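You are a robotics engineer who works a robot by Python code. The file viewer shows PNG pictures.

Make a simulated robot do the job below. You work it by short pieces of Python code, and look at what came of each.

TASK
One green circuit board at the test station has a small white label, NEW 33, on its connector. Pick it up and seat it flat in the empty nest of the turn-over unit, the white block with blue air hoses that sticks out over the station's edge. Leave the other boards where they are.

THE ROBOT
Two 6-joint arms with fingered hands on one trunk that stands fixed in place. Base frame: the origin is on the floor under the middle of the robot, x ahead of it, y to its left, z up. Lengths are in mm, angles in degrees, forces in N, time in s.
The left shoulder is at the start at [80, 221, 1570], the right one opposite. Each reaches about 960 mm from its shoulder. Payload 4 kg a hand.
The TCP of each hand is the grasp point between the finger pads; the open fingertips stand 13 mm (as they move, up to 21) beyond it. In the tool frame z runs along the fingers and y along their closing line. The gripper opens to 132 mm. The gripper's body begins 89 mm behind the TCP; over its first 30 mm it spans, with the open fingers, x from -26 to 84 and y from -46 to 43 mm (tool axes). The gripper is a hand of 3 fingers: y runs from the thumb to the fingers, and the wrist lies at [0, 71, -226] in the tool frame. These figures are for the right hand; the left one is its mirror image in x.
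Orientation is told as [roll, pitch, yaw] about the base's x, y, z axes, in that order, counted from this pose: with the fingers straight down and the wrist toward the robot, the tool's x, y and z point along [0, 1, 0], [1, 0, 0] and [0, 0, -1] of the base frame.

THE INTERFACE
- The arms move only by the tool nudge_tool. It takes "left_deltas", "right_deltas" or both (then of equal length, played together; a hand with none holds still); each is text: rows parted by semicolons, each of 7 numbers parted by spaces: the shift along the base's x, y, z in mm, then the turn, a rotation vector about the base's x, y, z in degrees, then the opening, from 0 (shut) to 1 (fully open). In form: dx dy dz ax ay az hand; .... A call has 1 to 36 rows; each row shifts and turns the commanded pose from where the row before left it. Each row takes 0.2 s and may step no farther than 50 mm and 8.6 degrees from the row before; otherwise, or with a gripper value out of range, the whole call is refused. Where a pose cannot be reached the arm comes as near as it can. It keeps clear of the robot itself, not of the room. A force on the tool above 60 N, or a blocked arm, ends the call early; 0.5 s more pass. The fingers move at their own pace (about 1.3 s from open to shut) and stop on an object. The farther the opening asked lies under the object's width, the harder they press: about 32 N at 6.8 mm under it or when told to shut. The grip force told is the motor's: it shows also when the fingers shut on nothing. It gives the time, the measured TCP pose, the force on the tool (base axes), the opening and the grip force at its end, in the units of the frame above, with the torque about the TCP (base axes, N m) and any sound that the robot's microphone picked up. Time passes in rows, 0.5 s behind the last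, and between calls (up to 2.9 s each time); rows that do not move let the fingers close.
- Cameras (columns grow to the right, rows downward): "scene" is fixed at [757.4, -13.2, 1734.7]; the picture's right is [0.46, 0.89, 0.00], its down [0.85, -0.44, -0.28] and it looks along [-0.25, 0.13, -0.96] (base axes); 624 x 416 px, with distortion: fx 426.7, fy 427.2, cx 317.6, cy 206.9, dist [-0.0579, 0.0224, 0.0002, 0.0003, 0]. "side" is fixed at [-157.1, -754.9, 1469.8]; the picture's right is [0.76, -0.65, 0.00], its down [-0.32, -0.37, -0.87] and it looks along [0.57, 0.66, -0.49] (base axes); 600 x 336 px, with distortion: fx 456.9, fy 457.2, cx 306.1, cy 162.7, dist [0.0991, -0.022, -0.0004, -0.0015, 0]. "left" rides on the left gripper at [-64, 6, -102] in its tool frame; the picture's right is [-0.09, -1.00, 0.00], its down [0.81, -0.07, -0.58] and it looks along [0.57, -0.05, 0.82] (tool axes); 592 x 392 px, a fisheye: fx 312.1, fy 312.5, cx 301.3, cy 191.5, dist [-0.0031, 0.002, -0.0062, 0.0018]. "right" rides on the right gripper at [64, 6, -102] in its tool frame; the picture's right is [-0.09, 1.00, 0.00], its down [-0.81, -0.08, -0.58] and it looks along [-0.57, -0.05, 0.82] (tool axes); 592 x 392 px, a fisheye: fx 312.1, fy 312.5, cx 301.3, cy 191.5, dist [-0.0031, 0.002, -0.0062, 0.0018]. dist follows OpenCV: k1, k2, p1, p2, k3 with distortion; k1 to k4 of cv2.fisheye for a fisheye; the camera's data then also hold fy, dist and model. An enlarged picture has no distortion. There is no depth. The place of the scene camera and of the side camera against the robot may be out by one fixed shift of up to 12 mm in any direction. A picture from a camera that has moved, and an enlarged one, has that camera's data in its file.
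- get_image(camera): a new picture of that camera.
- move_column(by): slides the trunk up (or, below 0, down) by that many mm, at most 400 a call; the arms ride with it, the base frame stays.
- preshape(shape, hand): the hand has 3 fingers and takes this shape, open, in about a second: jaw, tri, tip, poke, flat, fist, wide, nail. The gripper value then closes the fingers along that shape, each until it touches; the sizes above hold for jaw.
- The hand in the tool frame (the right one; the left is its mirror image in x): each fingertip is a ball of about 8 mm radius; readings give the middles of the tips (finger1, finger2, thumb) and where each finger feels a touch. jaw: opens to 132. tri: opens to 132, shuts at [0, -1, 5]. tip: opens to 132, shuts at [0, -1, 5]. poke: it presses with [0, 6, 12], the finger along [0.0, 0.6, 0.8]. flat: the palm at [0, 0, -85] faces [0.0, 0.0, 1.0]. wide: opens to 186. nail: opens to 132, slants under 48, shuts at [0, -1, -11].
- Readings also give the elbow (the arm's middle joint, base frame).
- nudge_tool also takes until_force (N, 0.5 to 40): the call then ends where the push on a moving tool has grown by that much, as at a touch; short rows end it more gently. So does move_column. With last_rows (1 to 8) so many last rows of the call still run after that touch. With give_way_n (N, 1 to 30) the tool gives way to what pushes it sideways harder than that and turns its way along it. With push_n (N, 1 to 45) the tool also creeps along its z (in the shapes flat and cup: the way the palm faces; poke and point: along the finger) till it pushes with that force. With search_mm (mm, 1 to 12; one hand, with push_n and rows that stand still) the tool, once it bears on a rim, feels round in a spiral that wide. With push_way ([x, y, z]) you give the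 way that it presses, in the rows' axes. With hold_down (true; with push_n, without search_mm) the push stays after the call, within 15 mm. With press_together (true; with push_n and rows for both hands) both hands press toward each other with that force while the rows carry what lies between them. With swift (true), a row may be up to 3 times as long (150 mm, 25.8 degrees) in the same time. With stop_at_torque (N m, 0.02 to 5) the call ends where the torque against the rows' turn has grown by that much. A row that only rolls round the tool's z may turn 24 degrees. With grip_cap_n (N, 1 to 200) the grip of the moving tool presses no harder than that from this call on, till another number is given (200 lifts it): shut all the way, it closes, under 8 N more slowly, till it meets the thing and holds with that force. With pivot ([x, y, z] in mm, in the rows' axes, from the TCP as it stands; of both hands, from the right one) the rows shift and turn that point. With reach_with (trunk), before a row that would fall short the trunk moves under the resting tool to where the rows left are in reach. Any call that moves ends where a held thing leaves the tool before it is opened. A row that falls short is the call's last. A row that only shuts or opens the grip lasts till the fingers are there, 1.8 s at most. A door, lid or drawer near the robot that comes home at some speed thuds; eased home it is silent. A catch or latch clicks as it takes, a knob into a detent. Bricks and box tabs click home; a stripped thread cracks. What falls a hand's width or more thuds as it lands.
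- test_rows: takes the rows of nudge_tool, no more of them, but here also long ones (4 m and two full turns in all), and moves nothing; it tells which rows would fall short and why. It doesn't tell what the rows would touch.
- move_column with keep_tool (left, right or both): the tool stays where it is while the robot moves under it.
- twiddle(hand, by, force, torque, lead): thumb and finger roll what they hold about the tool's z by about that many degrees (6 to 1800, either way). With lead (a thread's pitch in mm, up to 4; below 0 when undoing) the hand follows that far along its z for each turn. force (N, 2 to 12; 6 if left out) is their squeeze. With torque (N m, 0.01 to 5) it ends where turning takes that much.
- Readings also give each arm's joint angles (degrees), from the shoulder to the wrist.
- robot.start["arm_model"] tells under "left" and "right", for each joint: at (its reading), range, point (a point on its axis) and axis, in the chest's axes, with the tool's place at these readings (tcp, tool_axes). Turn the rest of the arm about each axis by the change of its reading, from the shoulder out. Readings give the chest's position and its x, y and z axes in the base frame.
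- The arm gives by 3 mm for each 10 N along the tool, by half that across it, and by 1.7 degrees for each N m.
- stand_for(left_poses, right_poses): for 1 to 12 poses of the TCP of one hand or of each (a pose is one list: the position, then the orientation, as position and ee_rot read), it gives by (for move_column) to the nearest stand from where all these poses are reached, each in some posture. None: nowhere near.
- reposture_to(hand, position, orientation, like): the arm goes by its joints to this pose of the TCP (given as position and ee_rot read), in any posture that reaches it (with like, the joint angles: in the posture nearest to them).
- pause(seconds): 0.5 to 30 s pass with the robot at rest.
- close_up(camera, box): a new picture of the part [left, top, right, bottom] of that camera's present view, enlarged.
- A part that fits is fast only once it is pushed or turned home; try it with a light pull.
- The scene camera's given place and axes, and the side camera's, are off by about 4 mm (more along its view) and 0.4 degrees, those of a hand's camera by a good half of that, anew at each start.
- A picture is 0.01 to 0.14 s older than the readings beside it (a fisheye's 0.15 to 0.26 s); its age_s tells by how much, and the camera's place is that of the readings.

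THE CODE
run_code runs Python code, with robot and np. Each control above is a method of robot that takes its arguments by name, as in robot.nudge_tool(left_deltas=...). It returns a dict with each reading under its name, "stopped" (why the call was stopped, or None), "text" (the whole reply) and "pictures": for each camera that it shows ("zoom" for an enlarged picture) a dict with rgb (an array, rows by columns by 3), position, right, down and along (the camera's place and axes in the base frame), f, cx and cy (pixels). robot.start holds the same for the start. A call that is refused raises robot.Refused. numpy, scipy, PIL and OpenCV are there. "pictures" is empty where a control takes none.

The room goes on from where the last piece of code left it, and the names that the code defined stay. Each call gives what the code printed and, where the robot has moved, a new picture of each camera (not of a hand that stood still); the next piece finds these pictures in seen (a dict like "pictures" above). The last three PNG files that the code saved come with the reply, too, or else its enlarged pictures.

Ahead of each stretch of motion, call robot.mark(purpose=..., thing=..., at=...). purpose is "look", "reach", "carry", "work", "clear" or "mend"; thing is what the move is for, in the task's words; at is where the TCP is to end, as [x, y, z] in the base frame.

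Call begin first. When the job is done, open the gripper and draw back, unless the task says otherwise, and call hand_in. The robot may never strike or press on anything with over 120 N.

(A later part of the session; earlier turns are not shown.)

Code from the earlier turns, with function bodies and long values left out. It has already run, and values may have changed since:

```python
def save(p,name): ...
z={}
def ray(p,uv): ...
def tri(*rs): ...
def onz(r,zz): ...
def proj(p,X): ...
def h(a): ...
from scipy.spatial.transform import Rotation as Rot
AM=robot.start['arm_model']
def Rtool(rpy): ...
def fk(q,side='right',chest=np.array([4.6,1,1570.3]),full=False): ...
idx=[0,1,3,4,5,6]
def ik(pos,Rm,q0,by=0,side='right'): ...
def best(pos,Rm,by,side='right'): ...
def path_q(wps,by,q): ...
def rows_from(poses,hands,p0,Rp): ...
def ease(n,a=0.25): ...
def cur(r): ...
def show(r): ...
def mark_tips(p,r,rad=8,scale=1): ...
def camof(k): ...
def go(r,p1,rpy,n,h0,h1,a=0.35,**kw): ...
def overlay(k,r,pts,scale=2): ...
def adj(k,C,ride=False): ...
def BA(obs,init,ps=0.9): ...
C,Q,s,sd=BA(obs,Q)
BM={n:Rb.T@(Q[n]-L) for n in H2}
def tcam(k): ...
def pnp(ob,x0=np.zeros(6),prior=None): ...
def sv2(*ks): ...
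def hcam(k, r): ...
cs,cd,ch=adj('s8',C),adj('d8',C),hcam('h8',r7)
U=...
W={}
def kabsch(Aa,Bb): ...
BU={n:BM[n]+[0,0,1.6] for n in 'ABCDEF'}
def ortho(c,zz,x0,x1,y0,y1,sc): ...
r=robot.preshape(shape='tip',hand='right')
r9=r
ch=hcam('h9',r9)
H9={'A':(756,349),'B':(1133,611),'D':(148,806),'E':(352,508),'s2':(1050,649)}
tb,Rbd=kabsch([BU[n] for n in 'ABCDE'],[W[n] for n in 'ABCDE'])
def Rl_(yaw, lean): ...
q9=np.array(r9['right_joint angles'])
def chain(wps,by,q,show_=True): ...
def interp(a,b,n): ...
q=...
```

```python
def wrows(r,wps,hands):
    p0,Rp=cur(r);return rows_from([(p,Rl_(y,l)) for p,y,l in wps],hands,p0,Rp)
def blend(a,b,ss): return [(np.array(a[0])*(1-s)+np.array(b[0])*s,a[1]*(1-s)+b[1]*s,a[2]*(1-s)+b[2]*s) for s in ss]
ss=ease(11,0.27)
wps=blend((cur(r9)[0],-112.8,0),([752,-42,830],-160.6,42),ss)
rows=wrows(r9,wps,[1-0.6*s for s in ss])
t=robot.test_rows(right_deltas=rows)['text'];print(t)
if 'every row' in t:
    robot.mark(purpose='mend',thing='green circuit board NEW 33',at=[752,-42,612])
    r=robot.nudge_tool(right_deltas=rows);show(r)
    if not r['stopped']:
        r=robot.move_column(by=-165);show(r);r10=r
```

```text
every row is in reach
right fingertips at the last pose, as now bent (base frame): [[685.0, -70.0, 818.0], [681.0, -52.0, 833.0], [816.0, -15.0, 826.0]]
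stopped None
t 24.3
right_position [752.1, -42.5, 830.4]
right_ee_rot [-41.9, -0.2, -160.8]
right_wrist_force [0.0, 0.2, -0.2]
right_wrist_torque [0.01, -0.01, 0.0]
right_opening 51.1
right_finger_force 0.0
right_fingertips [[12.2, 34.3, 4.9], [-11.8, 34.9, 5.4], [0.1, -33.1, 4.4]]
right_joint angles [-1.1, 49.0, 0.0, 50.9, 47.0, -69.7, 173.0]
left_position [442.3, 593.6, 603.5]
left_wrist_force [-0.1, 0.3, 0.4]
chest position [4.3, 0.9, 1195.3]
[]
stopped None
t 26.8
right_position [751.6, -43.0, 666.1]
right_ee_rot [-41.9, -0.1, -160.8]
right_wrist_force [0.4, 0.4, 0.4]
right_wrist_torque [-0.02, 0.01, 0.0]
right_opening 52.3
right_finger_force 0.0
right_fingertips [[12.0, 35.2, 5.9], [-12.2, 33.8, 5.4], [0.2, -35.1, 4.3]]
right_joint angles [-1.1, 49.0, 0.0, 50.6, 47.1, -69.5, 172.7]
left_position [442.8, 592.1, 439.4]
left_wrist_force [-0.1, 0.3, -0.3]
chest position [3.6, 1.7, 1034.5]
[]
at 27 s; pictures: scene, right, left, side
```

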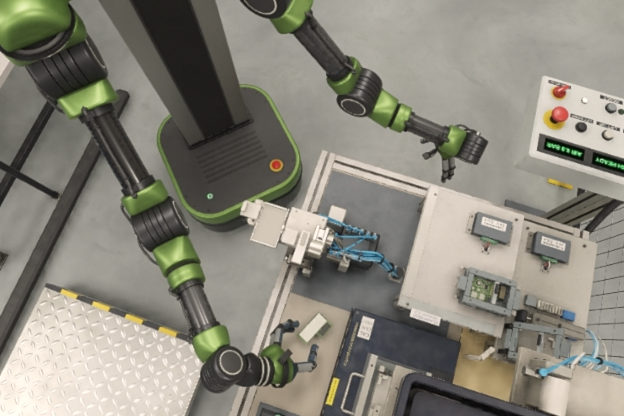

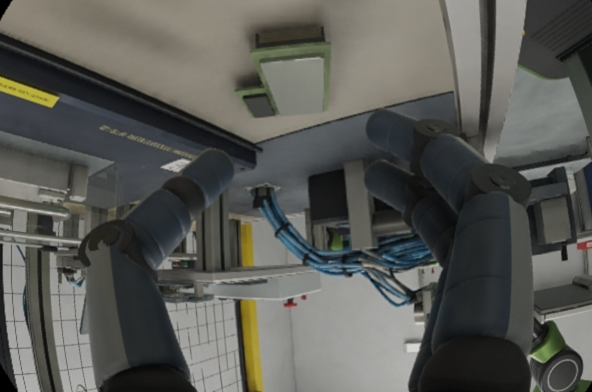

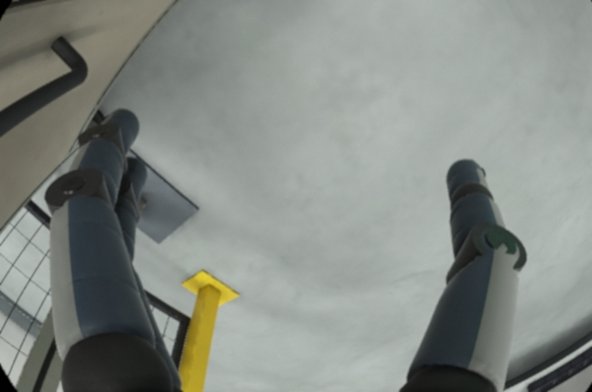

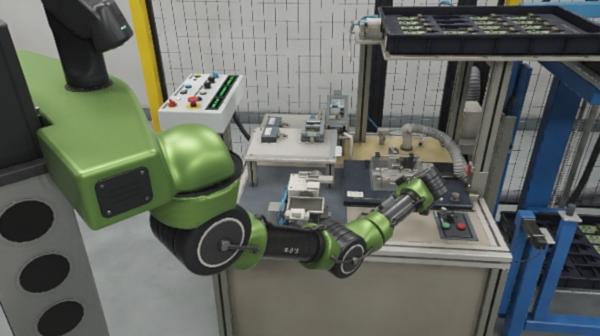

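```python
z['h10']=robot.close_up(camera='right',box=[225,10,345,130])['pictures']['zoom']
z['s10']=robot.close_up(camera='scene',box=[265,303,345,383])['pictures']['zoom']
sv2('h10','s10')
F1=np.array([12,22.3,5.1]);TH=np.array([0,-23.1,4.2]);O=(F1+TH)/2
yv=(F1-TH)/np.linalg.norm(F1-TH);zv=np.array([0,0,1.])-yv*yv[2];zv/=np.linalg.norm(zv);Rv=np.array([np.cross(yv,zv),yv,zv]).T
def vpose(p,yaw,lean):
    R=Rl_(yaw,lean)@Rv.T;return np.array(p,float)-R@O,R
def vchain(wps,by,q,pr=True):
    for p,yaw,lean in wps:
        pt,R=vpose(p,yaw,lean);q,e=ik(pt,R,q,by);pts=fk(q,chest=np.array([4.6,1,1570.3+by]),full=True)[2]
        if pr: print(np.array(p),round(yaw),round(lean),q[idx],round(e,1),'elbow',pts[3],'wrist',pts[5])
    return q
q=np.array(r10['right_joint angles'])
q=vchain([([752,-42,609],-160.6,45),([752,-42,609],-146,45),([775,-30,609],-138,45),([775,-30,640],-138,45)],-536,q)
q=vchain(interp(([775,-30,640],-138,45),([765,-60,705],-100,0),3)+interp(([765,-60,705],-100,0),([755,-96,675],-60,-85),4)+interp(([755,-96,650],-60,-85),([727,-49,609],-105,0),5),-536,q)
```

```text
[752 -42 609] -161 45 [ -1.5  62.2  15.7  47.4 -57.1 172. ] 9.8 elbow [ 429.3 -211.8  894. ] wrist [ 755.8 -203.3  785.8]
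[752 -42 609] -146 45 [ -1.9  64.7  12.1  49.6 -61.5 160.4] 15.1 elbow [ 435.1 -208.9  909.7] wrist [ 759.6 -197.9  795.8]
[775 -30 609] -138 45 [ -3.3  65.6  12.1  49.6 -61.1 155.5] 42.9 elbow [ 436.7 -200.2  915.4] wrist [ 762.6 -181.2  806.7]
[775 -30 640] -138 45 [ -3.2  67.9  12.1  48.9 -63.9 157.6] 36.9 elbow [ 441.2 -200.6  929.8] wrist [ 771.2 -182.   834.2]
[771.7 -40.  661.7] -125 30 [ -5.9  71.6  12.1  40.4 -68.4 146.6] 21.5 elbow [ 445.8 -183.1  953.6] wrist [ 780.1 -148.6  879.8]
[768.3 -50.  683.3] -113 15 [ -8.1  67.6  26.1  33.8 -77.3 137.8] 0.0 elbow [ 437.6 -170.3  928. ] wrist [ 778.  -122.   913.3]
[765. -60. 705.] -100 0 [ -9.   54.1  57.2  31.3 -87.5 129.1] 0.0 elbow [ 402.4 -169.7  846.7] wrist [ 730.4 -117.6  936.6]
[762.5 -69.  697.5] -90 -21 [ -8.8  39.2  80.2  32.5 -82.8 112.9] 0.0 elbow [ 343.7 -180.1  768.7] wrist [ 656.2 -131.7  904.6]
[760. -78. 690.] -80 -42 [ -5.6  26.6  91.4  43.5 -72.   89. ] 0.0 elbow [ 281.4 -201.1  716.7] wrist [ 599.4 -170.   844.5]
[757.5 -87.  682.5] -70 -64 [ -0.   18.7  89.4  67.2 -64.6  54.2] 0.0 elbow [ 237.2 -220.7  692.1] wrist [ 573.8 -220.6  763.4]
[755. -96. 675.] -60 -85 [  5.2  19.8  72.4  95.  -72.6  15.3] 0.0 elbow [ 242.9 -235.6  695.1] wrist [ 584.8 -266.7  671.3]
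[749.4 -86.6 641.8] -69 -68 [  0.5  15.8  83.9  75.2 -61.7  40.8] 0.0 elbow [ 219.6 -222.1  684.6] wrist [ 563.  -225.4  706.3]
[743.8 -77.2 633.6] -78 -51 [ -4.9  17.7  90.4  51.9 -61.2  72.7] 0.0 elbow [ 230.6 -207.9  689.4] wrist [ 566.  -179.1  760.7]
[738.2 -67.8 625.4] -87 -34 [ -9.2  24.1  88.2  35.7 -68.1  98.8] 0.0 elbow [ 266.  -190.9  708.2] wrist [ 592.3 -138.3  804. ]
[732.6 -58.4 617.2] -96 -17 [-11.2  32.6  78.9  28.8 -75.6 117.9] 0.0 elbow [ 310.4 -175.5  740. ] wrist [ 635.8 -111.3  831.6]
[727. -49. 609.] -105 0 [-11.   42.   63.9  28.8 -79.5 132.1] 0.0 elbow [ 354.6 -167.8  782.2] wrist [ 687.5 -103.4  840.6]
at 27 s; pictures: h10.png, s10.png
```

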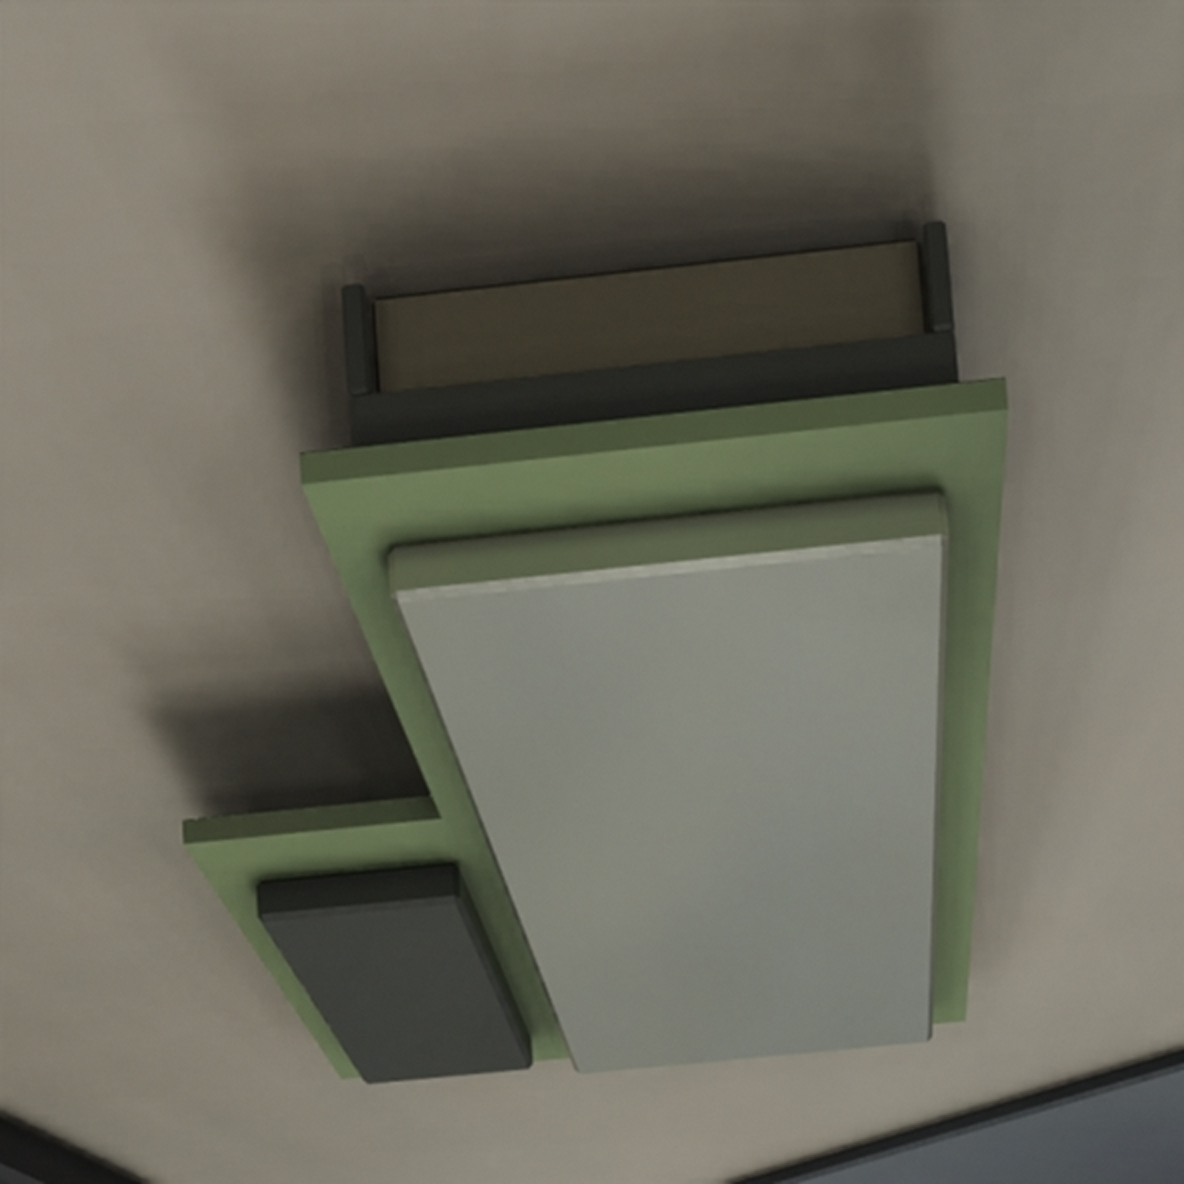

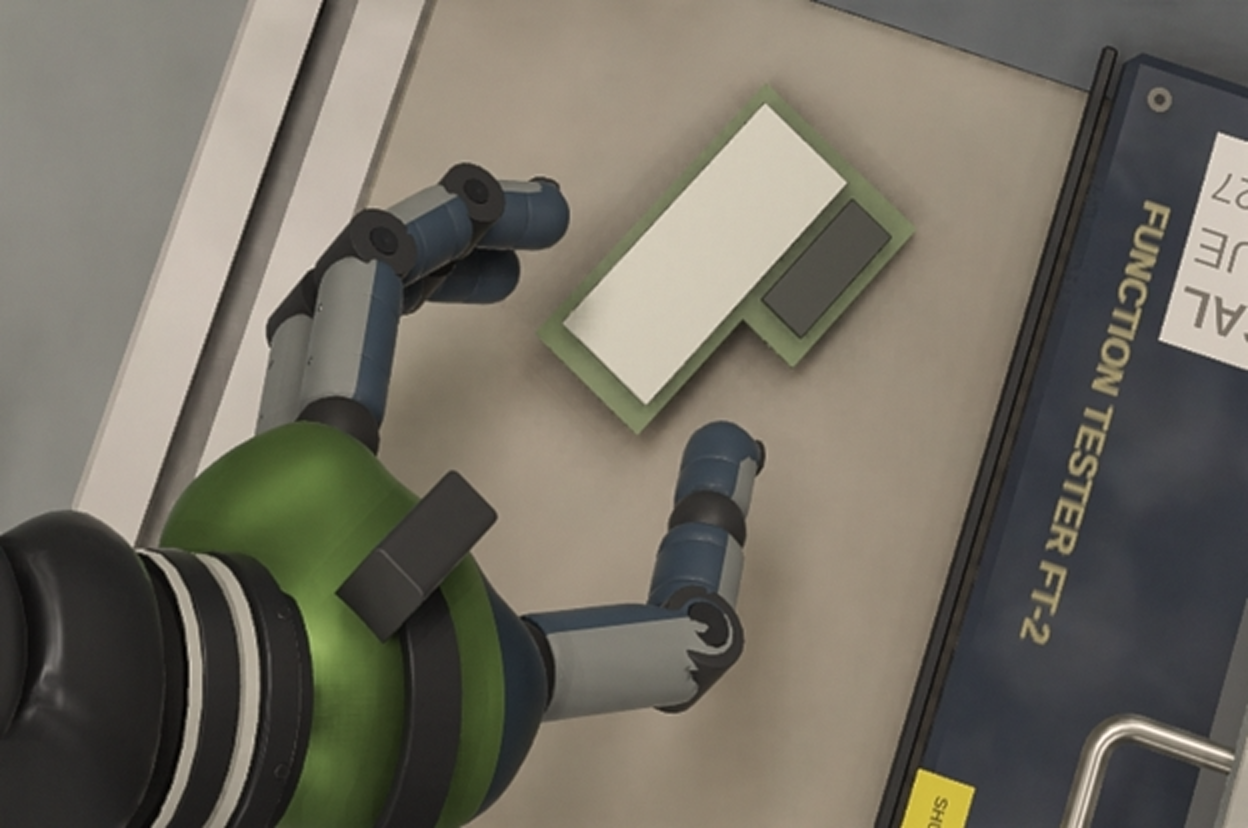

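```python
for n in 'ABCDEF': BM[n+'u']=BM[n]+[0,0,1.6]
x,e=pnp([('h10',n,h(uv)) for n,uv in {'A':(300,453),'B':(1005,378),'Au':(303,485),'Bu':(1007,409),'Cu':(966,1020),'Du':(341,1078),'Eu':(184,843),'E':(183,820),'Fu':(441,818)}.items()],x0=np.r_[np.linalg.inv(cur(r10)[1])@(tb-cur(r10)[0]),np.degrees(Rot.from_matrix(cur(r10)[1].T@Rbd).as_rotvec())])
pp,R=cur(r10);tb2=pp+R@x[:3];Rb2=R@Rot.from_rotvec(np.radians(x[3:])).as_matrix();print(e,tb2,np.degrees(np.arctan2(Rb2[1,1],Rb2[0,1])),np.degrees(np.arcsin(Rb2[2,1])),np.degrees(np.arcsin(Rb2[2,0])))
for k,uv in {'cap1':(342,287),'cap2':(945,223),'tan1':(375,300),'tan2':(916,241)}.items():
    o,d=ray(tcam('h10'),h(uv));Rm=Rot.from_rotvec(np.radians(x[3:])).as_matrix();o=Rm.T@(o-x[:3]);d=Rm.T@d;print(k,o+d*(0-o[2])/d[2])
rg0=AM['right']['range'][6];AM['right']['range'][6]=[-200,200]
q0=np.array(r10['right_joint angles'])
for by in (-536,-560,-580,-600):
    for lean in (35,45,50):
        L_=[]
        for yaw in (-160.6,-155,-150):
            q,e=ik(*vpose([752,-42,609],yaw,lean),q0,by);L_.append((round(q[3]),round(q[6]),round(e)))
        print(by,lean,L_)
AM['right']['range'][6]=rg0
print(ik(*cur(r10),q0,-536))
```

```text
1.856400042145708 [751.6 -44.4 601.7] -70.49325908483708 7.241619785859799 -0.05254949307431284
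cap1 [-15.5   5.8   0. ]
cap2 [15.3  5.5  0. ]
tan1 [-14.1   4.5   0. ]
tan2 [13.8  4.3  0. ]
-536 35 [(46, 186, 0), (39, 179, 0), (30, 171, 0)]
-536 45 [(36, 181, 0), (16, 168, 0), (12, 163, 8)]
-536 50 [(27, 176, 0), (12, 166, 7), (12, 163, 16)]
-560 35 [(50, 188, 0), (44, 181, 0), (37, 174, 0)]
-560 45 [(41, 184, 0), (29, 176, 0), (12, 165, 3)]
-560 50 [(35, 182, 0), (12, 168, 1), (12, 165, 11)]
-580 35 [(53, 190, 0), (47, 183, 0), (40, 177, 0)]
-580 45 [(45, 187, 0), (35, 179, 0), (18, 168, 0)]
-580 50 [(40, 185, 0), (25, 175, 0), (12, 166, 7)]
-600 35 [(55, 191, 0), (49, 185, 0), (43, 179, 0)]
-600 45 [(48, 189, 0), (39, 182, 0), (27, 173, 0)]
-600 50 [(43, 187, 0), (31, 179, 0), (12, 167, 3)]
(array([ -1.1,  49.7,   0. ,  48.5,  47.3, -68.7, 171.9]), np.float64(4.922388783296998e-13))
at 27 s; pictures: none, as the robot has not moved
```

```python
F2=np.array([-12,22.1,5.2]);TH=np.array([0,-22.9,4.2]);O=(F2+TH)/2
yv=(F2-TH)/np.linalg.norm(F2-TH);zv=np.array([0,0,1.])-yv*yv[2];zv/=np.linalg.norm(zv);Rv=np.array([np.cross(yv,zv),yv,zv]).T
unit=np.array([Q[k] for k in ['rimFL','rimFR','rimNL','rimNR','knob']]+[[597,10,803],[585,-5,803],[560,-15,770],[600,30,740],[440,-50,790],[425,-35,700],[460,-60,780]])
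def segd(a,b,X):
    t=np.clip((X-a)@(b-a)/((b-a)@(b-a)),0,1);return np.linalg.norm(X-(a+t[:,None]*(b-a)),axis=1).min()
def tabled(X): # distance of a point to the station's top
    out=max(0,(570-X[0]-X[1])/2**.5);return np.hypot(out,max(0,X[2]-600))
def vchain(wps,by,q):
    for p,yaw,lean in wps:
        pt,R=vpose(p,yaw,lean);q,e=ik(pt,R,q,by);pts=fk(q,chest=np.array([4.6,1,1570.3+by]),full=True)[2]
        body=pt+R@[0,0,-120]
        print(np.array(p),round(yaw),round(lean),q[idx],round(e,1),'| unit: forearm',round(segd(pts[3],pts[5],unit)),'hand',round(segd(pts[5],body,unit)),'| table: wrist',round(tabled(pts[5])),'flange',round(tabled(pts[6])),'body',round(tabled(body)))
    return q
A0=([752,-42,608],-160.6,-4);A1=([760,-45,690],-135,-15);A2=([815,-45,685],-80,-95);A3=([815,-45,674],-80,-95);A4=([755,-55,655],-80,-60);A5=([727,-55,609.5],-105,-15)
q=vchain([([752,-42,635],-160.6,-4),A0]+interp(A0,A1,2)+interp(A1,A2,5)+[A3]+interp(A3,A4,3)+interp(A4,A5,4),-536,q0)
for by in (-340,-360):
    print(by,best([727,-55,617],Rtool([0,0,165]),by),best([463,21,812],Rtool([0,0,135]),by),best([463,21,785],Rtool([0,0,135]),by))
```

```text
[752 -42 635] -161 -4 [-13.8  46.   61.2  10.3 -70.8 158. ] 0.0 | unit: forearm 79 hand 140 | table: wrist 268 flange 213 body 160
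[752 -42 608] -161 -4 [-13.8  45.1  58.3  10.6 -67.1 157.3] 0.0 | unit: forearm 73 hand 133 | table: wrist 241 flange 186 body 133
[756.  -43.5 649. ] -148 -10 [-14.3  46.7  62.1  13.2 -74.1 144.4] 0.0 | unit: forearm 79 hand 139 | table: wrist 282 flange 226 body 173
[760. -45. 690.] -135 -15 [-14.5  47.8  66.8  15.9 -80.8 131.9] 0.0 | unit: forearm 87 hand 144 | table: wrist 320 flange 264 body 212
[771. -45. 689.] -124 -31 [-17.4  41.8  74.5  10.4 -76.6 117.3] 0.0 | unit: forearm 62 hand 109 | table: wrist 300 flange 247 body 199
[782. -45. 688.] -113 -47 [-18.4  34.1  82.    9.4 -67.9 100.8] 0.0 | unit: forearm 42 hand 71 | table: wrist 264 flange 218 body 177
[793. -45. 687.] -102 -63 [-17.   26.5  86.1  16.2 -54.8  79.9] 0.0 | unit: forearm 42 hand 56 | table: wrist 216 flange 178 body 149
[804. -45. 686.] -91 -79 [-13.2  21.5  83.6  37.6 -41.7  47.3] 0.0 | unit: forearm 74 hand 89 | table: wrist 167 flange 132 body 116
[815. -45. 685.] -80 -95 [ -8.2  22.2  71.6  76.5 -40.3  -1.6] 0.0 | unit: forearm 135 hand 143 | table: wrist 123 flange 83 body 80
[815 -45 674] -80 -95 [ -8.2  22.4  69.6  78.6 -39.9  -4.5] 0.0 | unit: forearm 135 hand 148 | table: wrist 115 flange 73 body 69
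[795.  -48.3 667.7] -80 -83 [ -8.1  19.8  80.2  58.8 -47.3  22.2] 0.0 | unit: forearm 123 hand 131 | table: wrist 153 flange 105 body 88
[775.  -51.7 661.3] -80 -72 [ -8.1  19.8  86.8  47.3 -58.4  40.3] 0.0 | unit: forearm 111 hand 117 | table: wrist 187 flange 134 body 106
[755. -55. 655.] -80 -60 [ -8.2  21.5  90.1  41.4 -70.5  53.2] 0.0 | unit: forearm 107 hand 108 | table: wrist 215 flange 159 body 122
[748.  -55.  643.6] -86 -49 [-10.3  25.1  88.5  34.2 -76.1  68.1] 0.0 | unit: forearm 90 hand 101 | table: wrist 227 flange 171 body 130
[741.  -55.  632.2] -92 -38 [-11.5  29.6  83.9  30.6 -81.4  80.7] 0.0 | unit: forearm 82 hand 97 | table: wrist 235 flange 180 body 135
[734.  -55.  620.9] -99 -26 [-11.7  34.6  76.9  30.  -85.3  91.4] 0.0 | unit: forearm 81 hand 107 | table: wrist 240 flange 185 body 135
[727.  -55.  609.5] -105 -15 [-11.   39.7  67.9  31.7 -87.5 100.5] 0.0 | unit: forearm 88 hand 126 | table: wrist 240 flange 184 body 131
-340 [array([ -17.7,   50.7,    0. ,   13.8,  -37. ,  -35.2, -122.3]), array([-17.7,  50.6,   0. ,  14. , 143.1,  35.3,  57.6])] [array([ -41.3,   15.5,    0. ,  108.1,  -44.1, -113. , -115.6]), array([-41.3,  15.5,   0. , 108.1, 135.9, 113. ,  64.4])] [array([ -41.3,   13.7,    0. ,  105.6,  -42.9, -109.9, -112.5]), array([-41.3,  13.7,   0. , 105.6, 137.1, 109.9,  67.5])]
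-360 [array([ -17.7,   43.4,    0. ,   31.8,  -29.8,  -44.3, -131.6]), array([-17.7,  43.4,   0. ,  31.9, 150.2,  44.3,  48.4])] [array([ -41.3,   16.9,    0. ,  109.7,  -45. , -115. , -118. ]), array([-41.3,  16.8,   0. , 109.8, 135. , 115. ,  62. ])] [array([ -41.3,   15. ,    0. ,  107.4,  -43.7, -112.2, -114.8]), array([-41.3,  15. ,   0. , 107.5, 136.2, 112.2,  65.2])]
at 27 s; pictures: none, as the robot has not moved
```

```python
def vchain(wps,by,q):
    for p,yaw,lean in wps:
        pt,R=vpose(p,yaw,lean);q,e=ik(pt,R,q,by);pts=fk(q,chest=np.array([4.6,1,1570.3+by]),full=True)[2]
        body=pt+R@[0,0,-120]
        print(np.array(p),round(yaw),round(lean),np.round(q[idx]),round(e,1),'| unit: fore',round(segd(pts[4],pts[5],unit)),'hand',round(segd(pts[5],body,unit)),'| table: wrist',round(tabled(pts[5])),'flange',round(tabled(pts[6])),'body',round(tabled(body)))
    return q
A0=([752,-42,608],-160.6,-4);A1=([770,-75,690],-100,-20);A2=([805,-65,685],-75,-95);A3=([805,-65,674],-75,-95);A4=([745,-81,655],-75,-60);A5=([715,-89,609.5],-75,-15)
A6=([700,-90,830],-100,-15);A7=([463,21,830],-135,-15);A8=([463,21,790],-135,-15)
for by in (-430,):
    q=vchain([A0]+interp(A0,A1,3)+interp(A1,A2,5)+[A3]+interp(A3,A4,2)+interp(A4,A5,3)+interp(A5,A6,3)+interp(A6,A7,4)+[A8],by,q0)
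Nc=np.mean([Q[k] for k in ['rimFL','rimFR','rimNL','rimNR']],0)
es=(Q['rimFL']-Q['rimFR']+Q['rimNL']-Q['rimNR']);es[2]=0;es/=np.linalg.norm(es);et=np.array([es[1],-es[0],0]);print(Nc,np.degrees(np.arctan2(es[1],es[0])))
def nest(X): return np.array([(X-Nc)@es,(X-Nc)@et,X[2]])
cA,cB,cH=adj('sn2',C),adj('dn3',C),adj('h1n',C)
for k,(a,b,c) in {'blkA':((492,160),(315,384),(336,427)),'blkB':((428,343),(588,394),(384,343)),'blkC':((200,268),(568,595),(543,368)),'hdl1':((258,236),(512,462),(531,437)),'hdl2':((262,105),(338,452),(495,493)),'oct':((490,103),(283,428),None),'floorFL':((843,232),(296,186),None),'floorNL':((548,142),None,(303,390)),'floorFR':(None,(960,210),None)}.items():
    rs=[ray(cc,u) for cc,u in zip((cA,cB,cH),(h(a) if a else None,h(b) if b else None,c)) if u]
    if len(rs)>1: X,e=tri(*rs);print(k,nest(X),np.array(e))
for k in ['rimFL','rimFR','rimNL','rimNR','endR_far','endR_near','knob']: print(k,nest(Q[k]))
```

```text
[752 -42 608] -161 -4 [-14.  46.  39.  13. -49. 153.] 0.0 | unit: fore 101 hand 133 | table: wrist 241 flange 186 body 133
[758.  -53.  635.3] -140 -9 [-13.  46.  44.  21. -59. 129.] 0.0 | unit: fore 115 hand 147 | table: wrist 268 flange 212 body 159
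[764.  -64.  662.7] -120 -15 [-11.  44.  51.  27. -69. 108.] 0.0 | unit: fore 125 hand 154 | table: wrist 293 flange 237 body 185
[770. -75. 690.] -100 -20 [ -9.  44.  56.  33. -81.  87.] 0.0 | unit: fore 141 hand 156 | table: wrist 316 flange 261 body 209
[777. -73. 689.] -95 -35 [ -9.  35.  68.  32. -74.  77.] 0.0 | unit: fore 119 hand 135 | table: wrist 294 flange 241 body 194
[784. -71. 688.] -90 -50 [ -9.  27.  74.  35. -64.  62.] 0.0 | unit: fore 108 hand 119 | table: wrist 262 flange 211 body 173
[791. -69. 687.] -85 -65 [ -8.  22.  74.  46. -52.  41.] 0.0 | unit: fore 107 hand 122 | table: wrist 224 flange 175 body 145
[798. -67. 686.] -80 -80 [ -6.  21.  66.  68. -45.   9.] 0.0 | unit: fore 122 hand 138 | table: wrist 183 flange 135 body 113
[805. -65. 685.] -75 -95 [ -4.  26.  47.  97. -49. -31.] 0.0 | unit: fore 144 hand 161 | table: wrist 143 flange 93 body 80
[805 -65 674] -75 -95 [ -4.  27.  43.  99. -49. -35.] 0.0 | unit: fore 145 hand 165 | table: wrist 137 flange 83 body 69
[775.  -73.  664.5] -75 -78 [ -4.  19.  67.  69. -52.   7.] 0.0 | unit: fore 141 hand 147 | table: wrist 189 flange 132 body 98
[745. -81. 655.] -75 -60 [ -4.  18.  77.  51. -66.  33.] 0.0 | unit: fore 137 hand 131 | table: wrist 231 flange 170 body 124
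[735.  -83.7 639.8] -75 -45 [ -4.  24.  74.  44. -77.  47.] 0.0 | unit: fore 134 hand 133 | table: wrist 243 flange 182 body 133
[725.  -86.3 624.7] -75 -30 [ -5.  31.  64.  40. -87.  56.] 0.0 | unit: fore 133 hand 141 | table: wrist 246 flange 187 body 136
[715.  -89.  609.5] -75 -15 [ -6.  42.  47.  37. -92.  61.] 0.0 | unit: fore 138 hand 151 | table: wrist 241 flange 184 body 131
[710.  -89.3 683. ] -83 -15 [ -6.  38.  65.  38. -99.  77.] 0.0 | unit: fore 144 hand 129 | table: wrist 315 flange 257 body 205
[705.  -89.7 756.5] -92 -15 [  -7.   39.   76.   37. -103.   91.] 0.0 | unit: fore 157 hand 144 | table: wrist 389 flange 331 body 278
[700. -90. 830.] -100 -15 [  -8.   42.   84.   36. -107.  105.] 0.0 | unit: fore 180 hand 190 | table: wrist 462 flange 404 body 352
[640.8 -62.2 830. ] -109 -15 [ -12.   34.   99.   31. -107.  118.] 0.0 | unit: fore 147 hand 159 | table: wrist 465 flange 405 body 352
[581.5 -34.5 830. ] -118 -15 [ -19.   28.  111.   24. -107.  130.] 0.0 | unit: fore 136 hand 152 | table: wrist 468 flange 407 body 353
[522.2  -6.8 830. ] -126 -15 [ -26.   23.  120.   15. -107.  142.] 0.0 | unit: fore 147 hand 171 | table: wrist 472 flange 409 body 354
[463.  21. 830.] -135 -15 [ -36.   19.  126.    4. -108.  153.] 0.0 | unit: fore 174 hand 179 | table: wrist 476 flange 412 body 357
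[463  21 790] -135 -15 [ -36.   15.  124.    3. -102.  153.] 0.0 | unit: fore 172 hand 140 | table: wrist 438 flange 373 body 317
[491.2   4.3 774.4] 135.28845005802467
blkA [ 35.4 -32.8 781.9] [0.4 1.  1.2]
blkB [  1.4 -32.4 780.5] [0.6 0.4 0.4]
blkC [  1.5 -73.3 779.9] [1. 1. 0.]
hdl1 [  7.2 -66.3 794. ] [3.8 0.6 3.9]
hdl2 [ 28.6 -69.4 796.9] [0.3 0.1 0.2]
oct [ 42.1 -37.3 777.9] [3.4 3.4]
floorFL [ 43.8  26.3 770.5] [0.4 0.4]
floorNL [ 44.  -26.9 770.3] [0.1 0.1]
rimFL [ 47.5  30.1 776.7]
rimFR [-48.   30.2 775.6]
rimNL [ 48.3 -30.1 772.8]
rimNR [-47.8 -30.2 772.7]
endR_far [-45.6  26.5 774.6]
endR_near [-45.9 -27.1 773.8]
knob [ -3.8 -38.7 781.4]
at 27 s; pictures: none, as the robot has not moved
```

```python
def vcur(r):
    p,R=cur(r);return p+R@O,R@Rv
def vrows(r,wps,hands,start=None):
    p0,Rp=start if start is not None else cur(r)
    return rows_from([vpose(*w) for w in wps],hands,p0,Rp)
robot.mark(purpose='mend',thing='green circuit board NEW 33',at=list(vpose([752,-42,608],-160.6,-4)[0]))
r=robot.move_column(by=106);show(r)
pt,Rt=vpose([752,-42.5,634],-160.6,-4)
p0,Rp=cur(r);rv=Rot.from_matrix(Rt@Rp.T).as_rotvec();ss=ease(10,0.3)
rows=rows_from([(p0+(pt-p0)*s,Rot.from_rotvec(rv*s).as_matrix()@Rp) for s in ss],[0.4-0.07*s for s in ss],p0,Rp)
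t=robot.test_rows(right_deltas=rows)['text'];print(t)
if 'every row' in t:
    r=robot.nudge_tool(right_deltas=rows);show(r);r11=r
    z['h11']=robot.close_up(camera='right',box=[200,70,400,270])['pictures']['zoom']
    z['s11']=robot.close_up(camera='scene',box=[275,303,345,358])['pictures']['zoom']
    z['d11']=robot.close_up(camera='side',box=[345,195,405,235])['pictures']['zoom']
    sv2('h11','s11','d11')
```

```text
stopped None
t 28.9
right_position [750.0, -42.3, 770.0]
right_ee_rot [-41.9, -0.1, -160.8]
right_wrist_force [0.4, -0.8, -1.2]
right_wrist_torque [0.01, -0.01, 0.0]
right_opening 52.3
right_finger_force 0.1
right_fingertips [[12.0, 35.2, 5.9], [-12.2, 33.8, 5.4], [0.2, -35.1, 4.3]]
right_joint angles [-1.1, 49.0, 0.0, 51.3, 46.9, -69.9, 173.2]
left_position [442.3, 593.5, 544.4]
left_wrist_force [0.1, 0.4, -0.1]
chest position [3.7, 1.6, 1134.8]
[]
every row is in reach
right fingertips at the last pose, as now bent (base frame): [[735.0, -77.0, 636.0], [722.0, -57.0, 635.0], [786.0, -27.0, 635.0]]
stopped None
t 32.1
right_position [756.4, -47.5, 639.9]
right_ee_rot [3.3, -2.2, -145.3]
right_wrist_force [-0.5, 0.7, -0.3]
right_wrist_torque [-0.02, 0.0, -0.01]
right_opening 44.3
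right_finger_force 0.0
right_fingertips [[11.0, 30.1, 5.2], [-12.1, 30.4, 5.5], [0.6, -30.4, 3.4]]
right_joint angles [-13.5, 44.4, 0.0, 48.0, 12.5, -56.3, 154.2]
left_position [441.9, 593.8, 544.7]
left_wrist_force [-0.1, -0.7, -0.5]
chest position [3.5, 2.0, 1134.9]
[]
at 32 s; pictures: scene, right, left, side, h11.png, s11.png, d11.png
```

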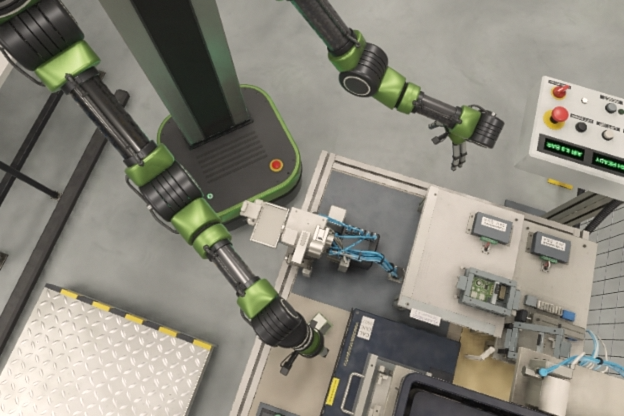

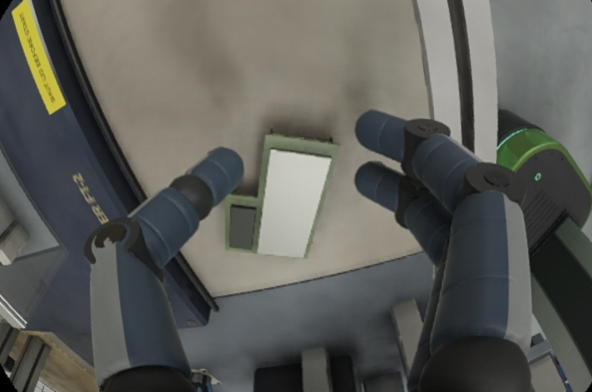

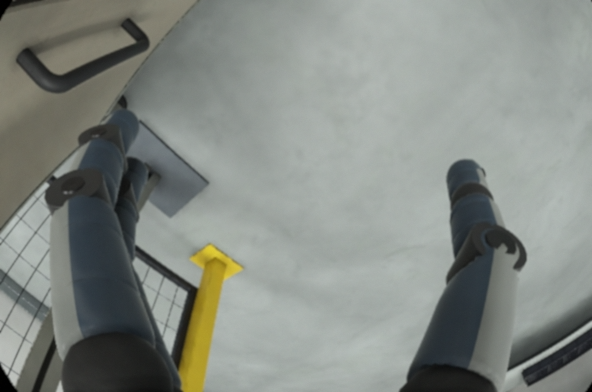

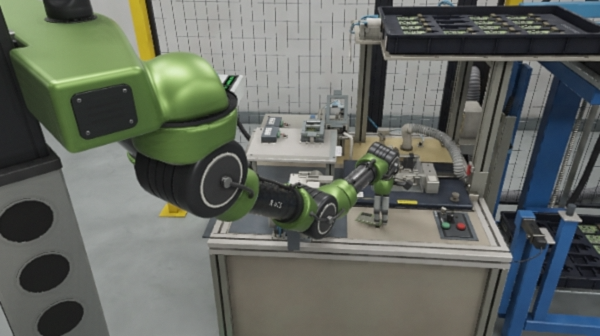

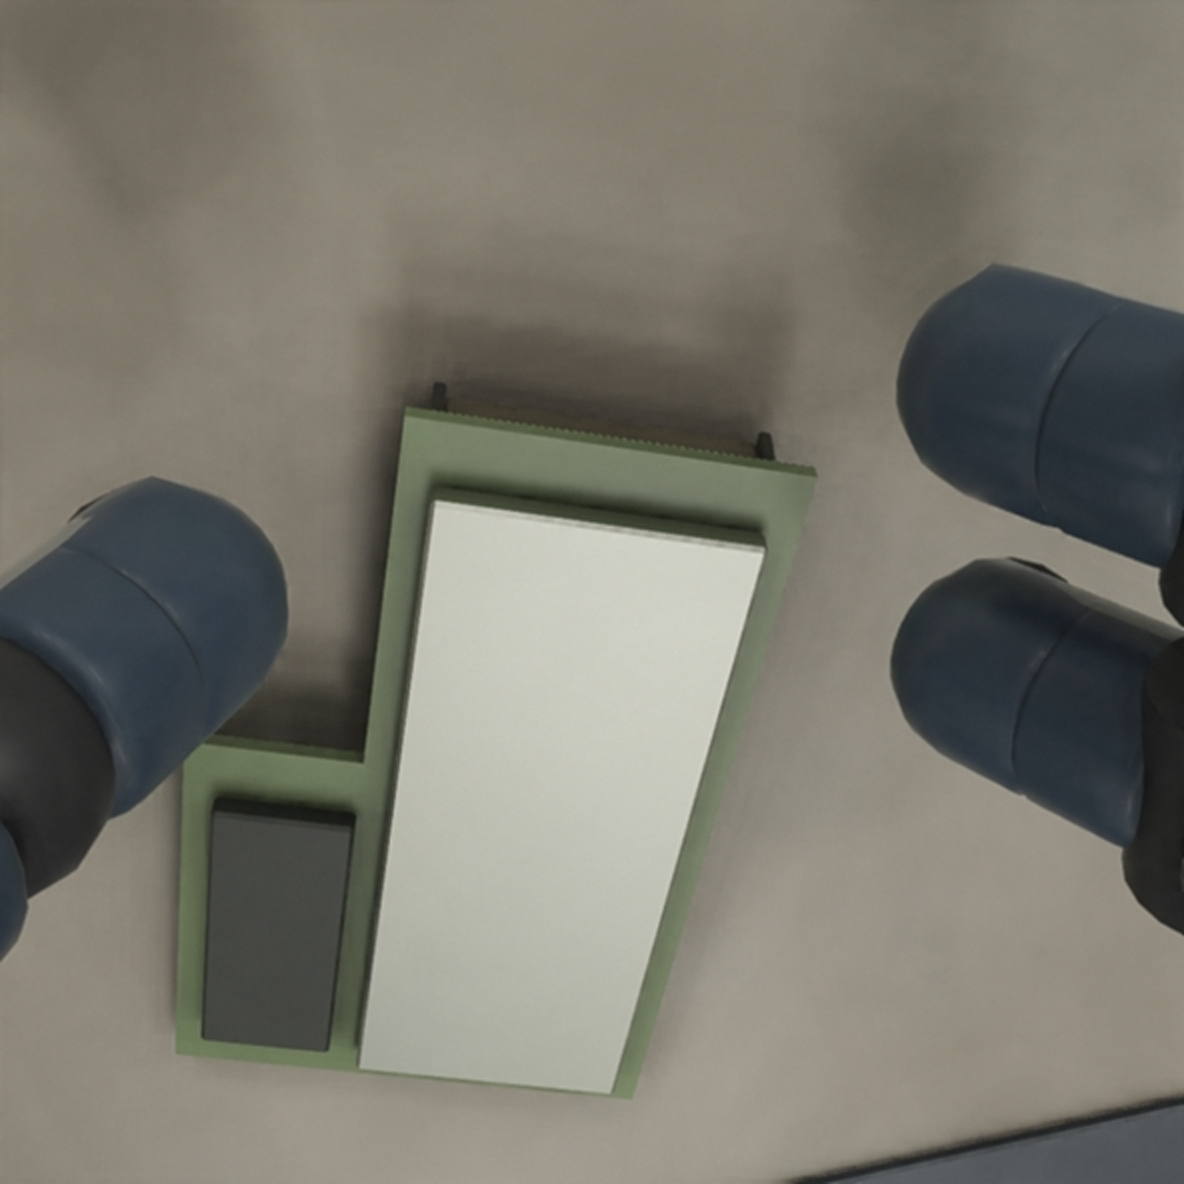

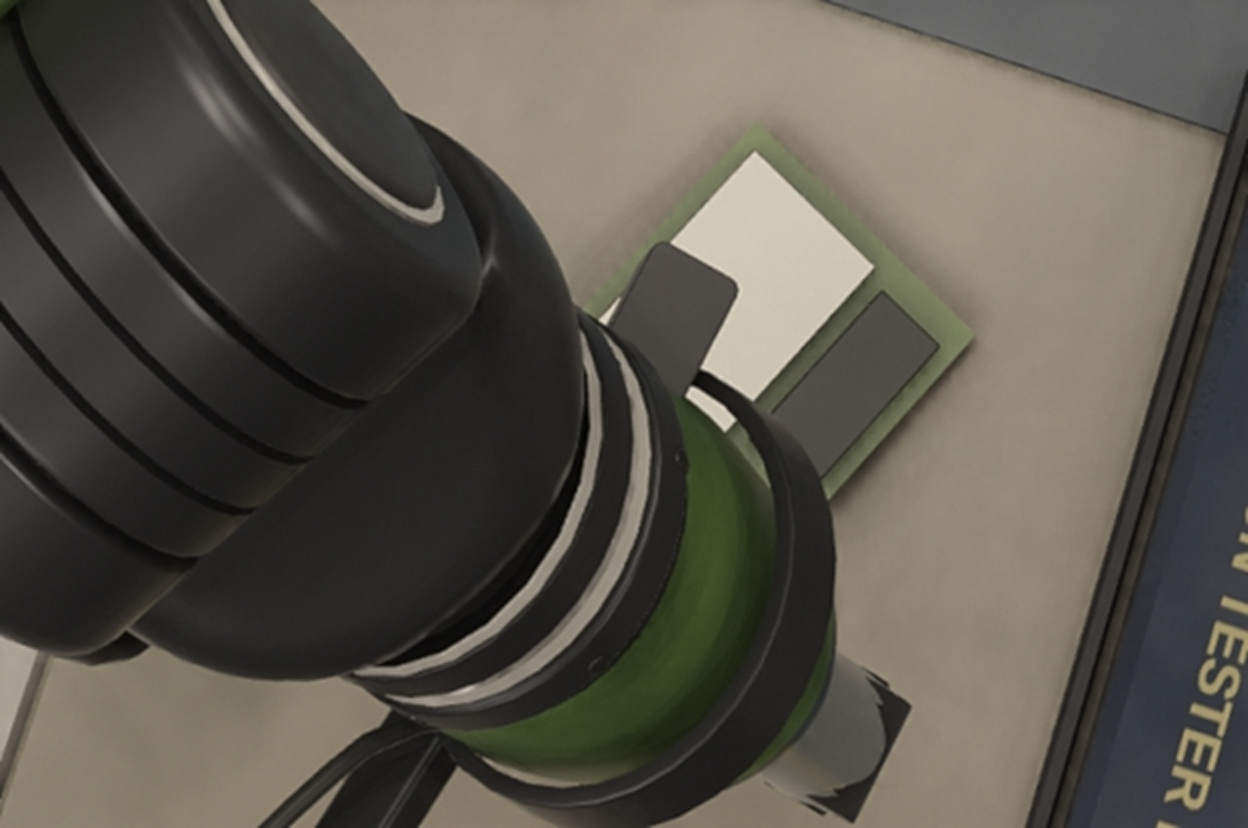

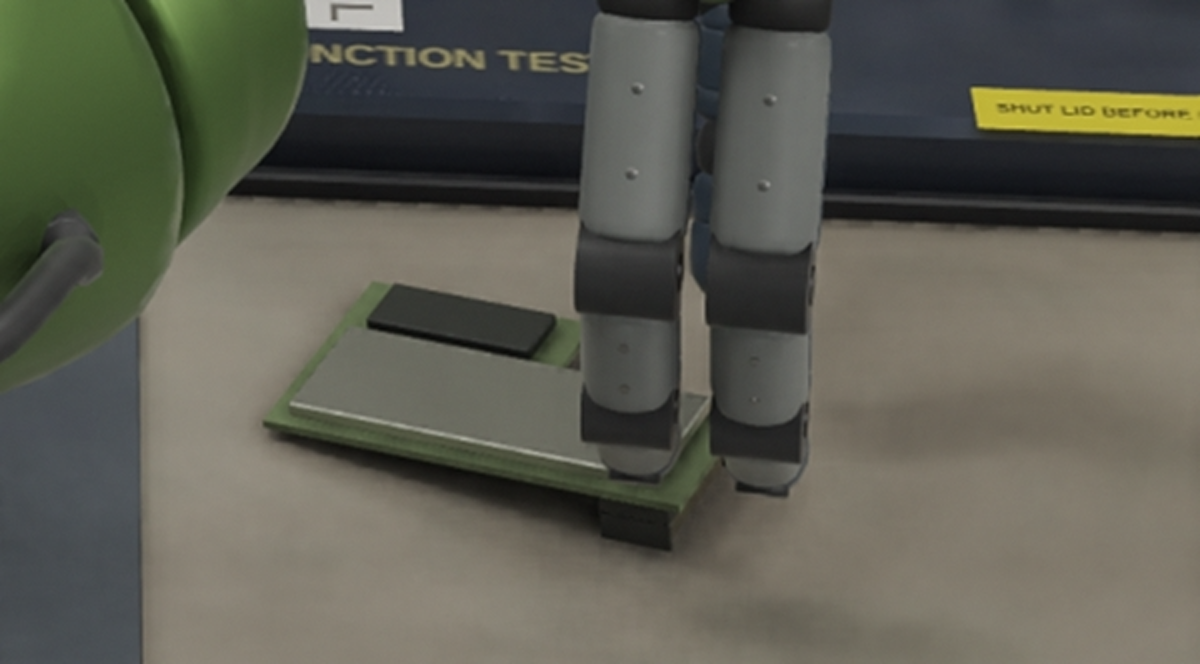

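```python
np.set_printoptions(precision=2,suppress=True)
def x0from(r,t,Rm):
    pp,R=cur(r);return np.r_[R.T@(t-pp),np.degrees(Rot.from_matrix(R.T@Rm).as_rotvec())]
def bworld(r,x):
    pp,R=cur(r);return pp+R@x[:3],R@Rot.from_rotvec(np.radians(x[3:])).as_matrix()
def bdesc(t,Rm): print('board',t,'yaw',round(np.degrees(np.arctan2(Rm[1,1],Rm[0,1])),2),'pitch',round(np.degrees(np.arcsin(Rm[2,1])),2),'roll',round(np.degrees(np.arcsin(Rm[2,0])),2))
def tips_in_board(r,x):
    Rm=Rot.from_rotvec(np.radians(x[3:])).as_matrix();return [Rm.T@(np.array(t)-x[:3]) for t in r['right_fingertips']]
BM['cap1']=np.array([-15.5,5.8,0]);BM['cap2']=np.array([15.3,5.6,0])
x,e=pnp([('h11',n,h(uv)) for n,uv in {'A':(406,407),'B':(817,468),'Au':(404,418),'Bu':(817,477),'Cu':(632,1099),'Du':(176,1053),'Fu':(363,762),'cap1':(434,383),'cap2':(771,434)}.items()],x0=x0from(r11,tb,Rbd))
print(e);t11,Rb11=bworld(r11,x);bdesc(t11,Rb11);print(tips_in_board(r11,x));print(vcur(r11))
print('pinch point',t11+Rb11@[0,0.7,7.0])
```

```text
1.8559718136382628
board [752.1  -43.32 602.86] yaw -70.43 pitch 7.94 roll -0.4
[array([23.4 , 28.58, 30.15]), array([29.75,  6.41, 31.65]), array([-32.29,   2.76,  32.22])]
(array([753.31, -42.68, 634.85]), array([[ 0.34, -0.94,  0.02],
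       [-0.94, -0.34, -0.06],
       [ 0.07,  0.  , -1.  ]]))
pinch point [751.96 -43.08 609.89]
at 32 s; pictures: none, as the robot has not moved
```

```python
rows=['-0.35 -0.1 -4 0 0 0 0.33','-0.35 -0.1 -5 0 0 0 0.33','-0.35 -0.1 -5 0 0 0 0.33','-0.3 -0.1 -5 0 0 0 0.33','0 0 -3 0 0 0 0.33']+['0 0 -0.8 0 0 0 0.33']*6
r=robot.nudge_tool(right_deltas='; '.join(rows),until_force=2.5);show(r);r12=r
z['h12']=robot.close_up(camera='right',box=[200,90,400,310])['pictures']['zoom']
z['d12']=robot.close_up(camera='side',box=[350,203,400,235])['pictures']['zoom']
sv2('h12','d12')
```

```text
stopped stopped in row 11 (right hand): the force on the tool changed by as much as was asked; the commanded pose now lies on the row's line, as far along as the tool got
t 35.0
right_position [756.4, -48.4, 615.7]
right_ee_rot [3.3, -2.1, -145.4]
right_wrist_force [0.2, -0.8, 0.2]
right_wrist_torque [-0.01, -0.05, -0.02]
right_opening 44.3
right_finger_force 0.0
right_fingertips [[11.0, 30.1, 5.2], [-12.1, 30.4, 5.5], [0.6, -30.4, 3.4]]
right_joint angles [-13.5, 45.1, 0.0, 42.6, 13.3, -51.6, 152.9]
left_position [441.9, 593.9, 544.7]
left_wrist_force [-0.1, 0.3, -1.0]
chest position [3.4, 2.0, 1134.9]
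['right_touch: [-, -, [-5.3, -32.7, 13.4]]']
at 35 s; pictures: scene, right, side, h12.png, d12.png
```

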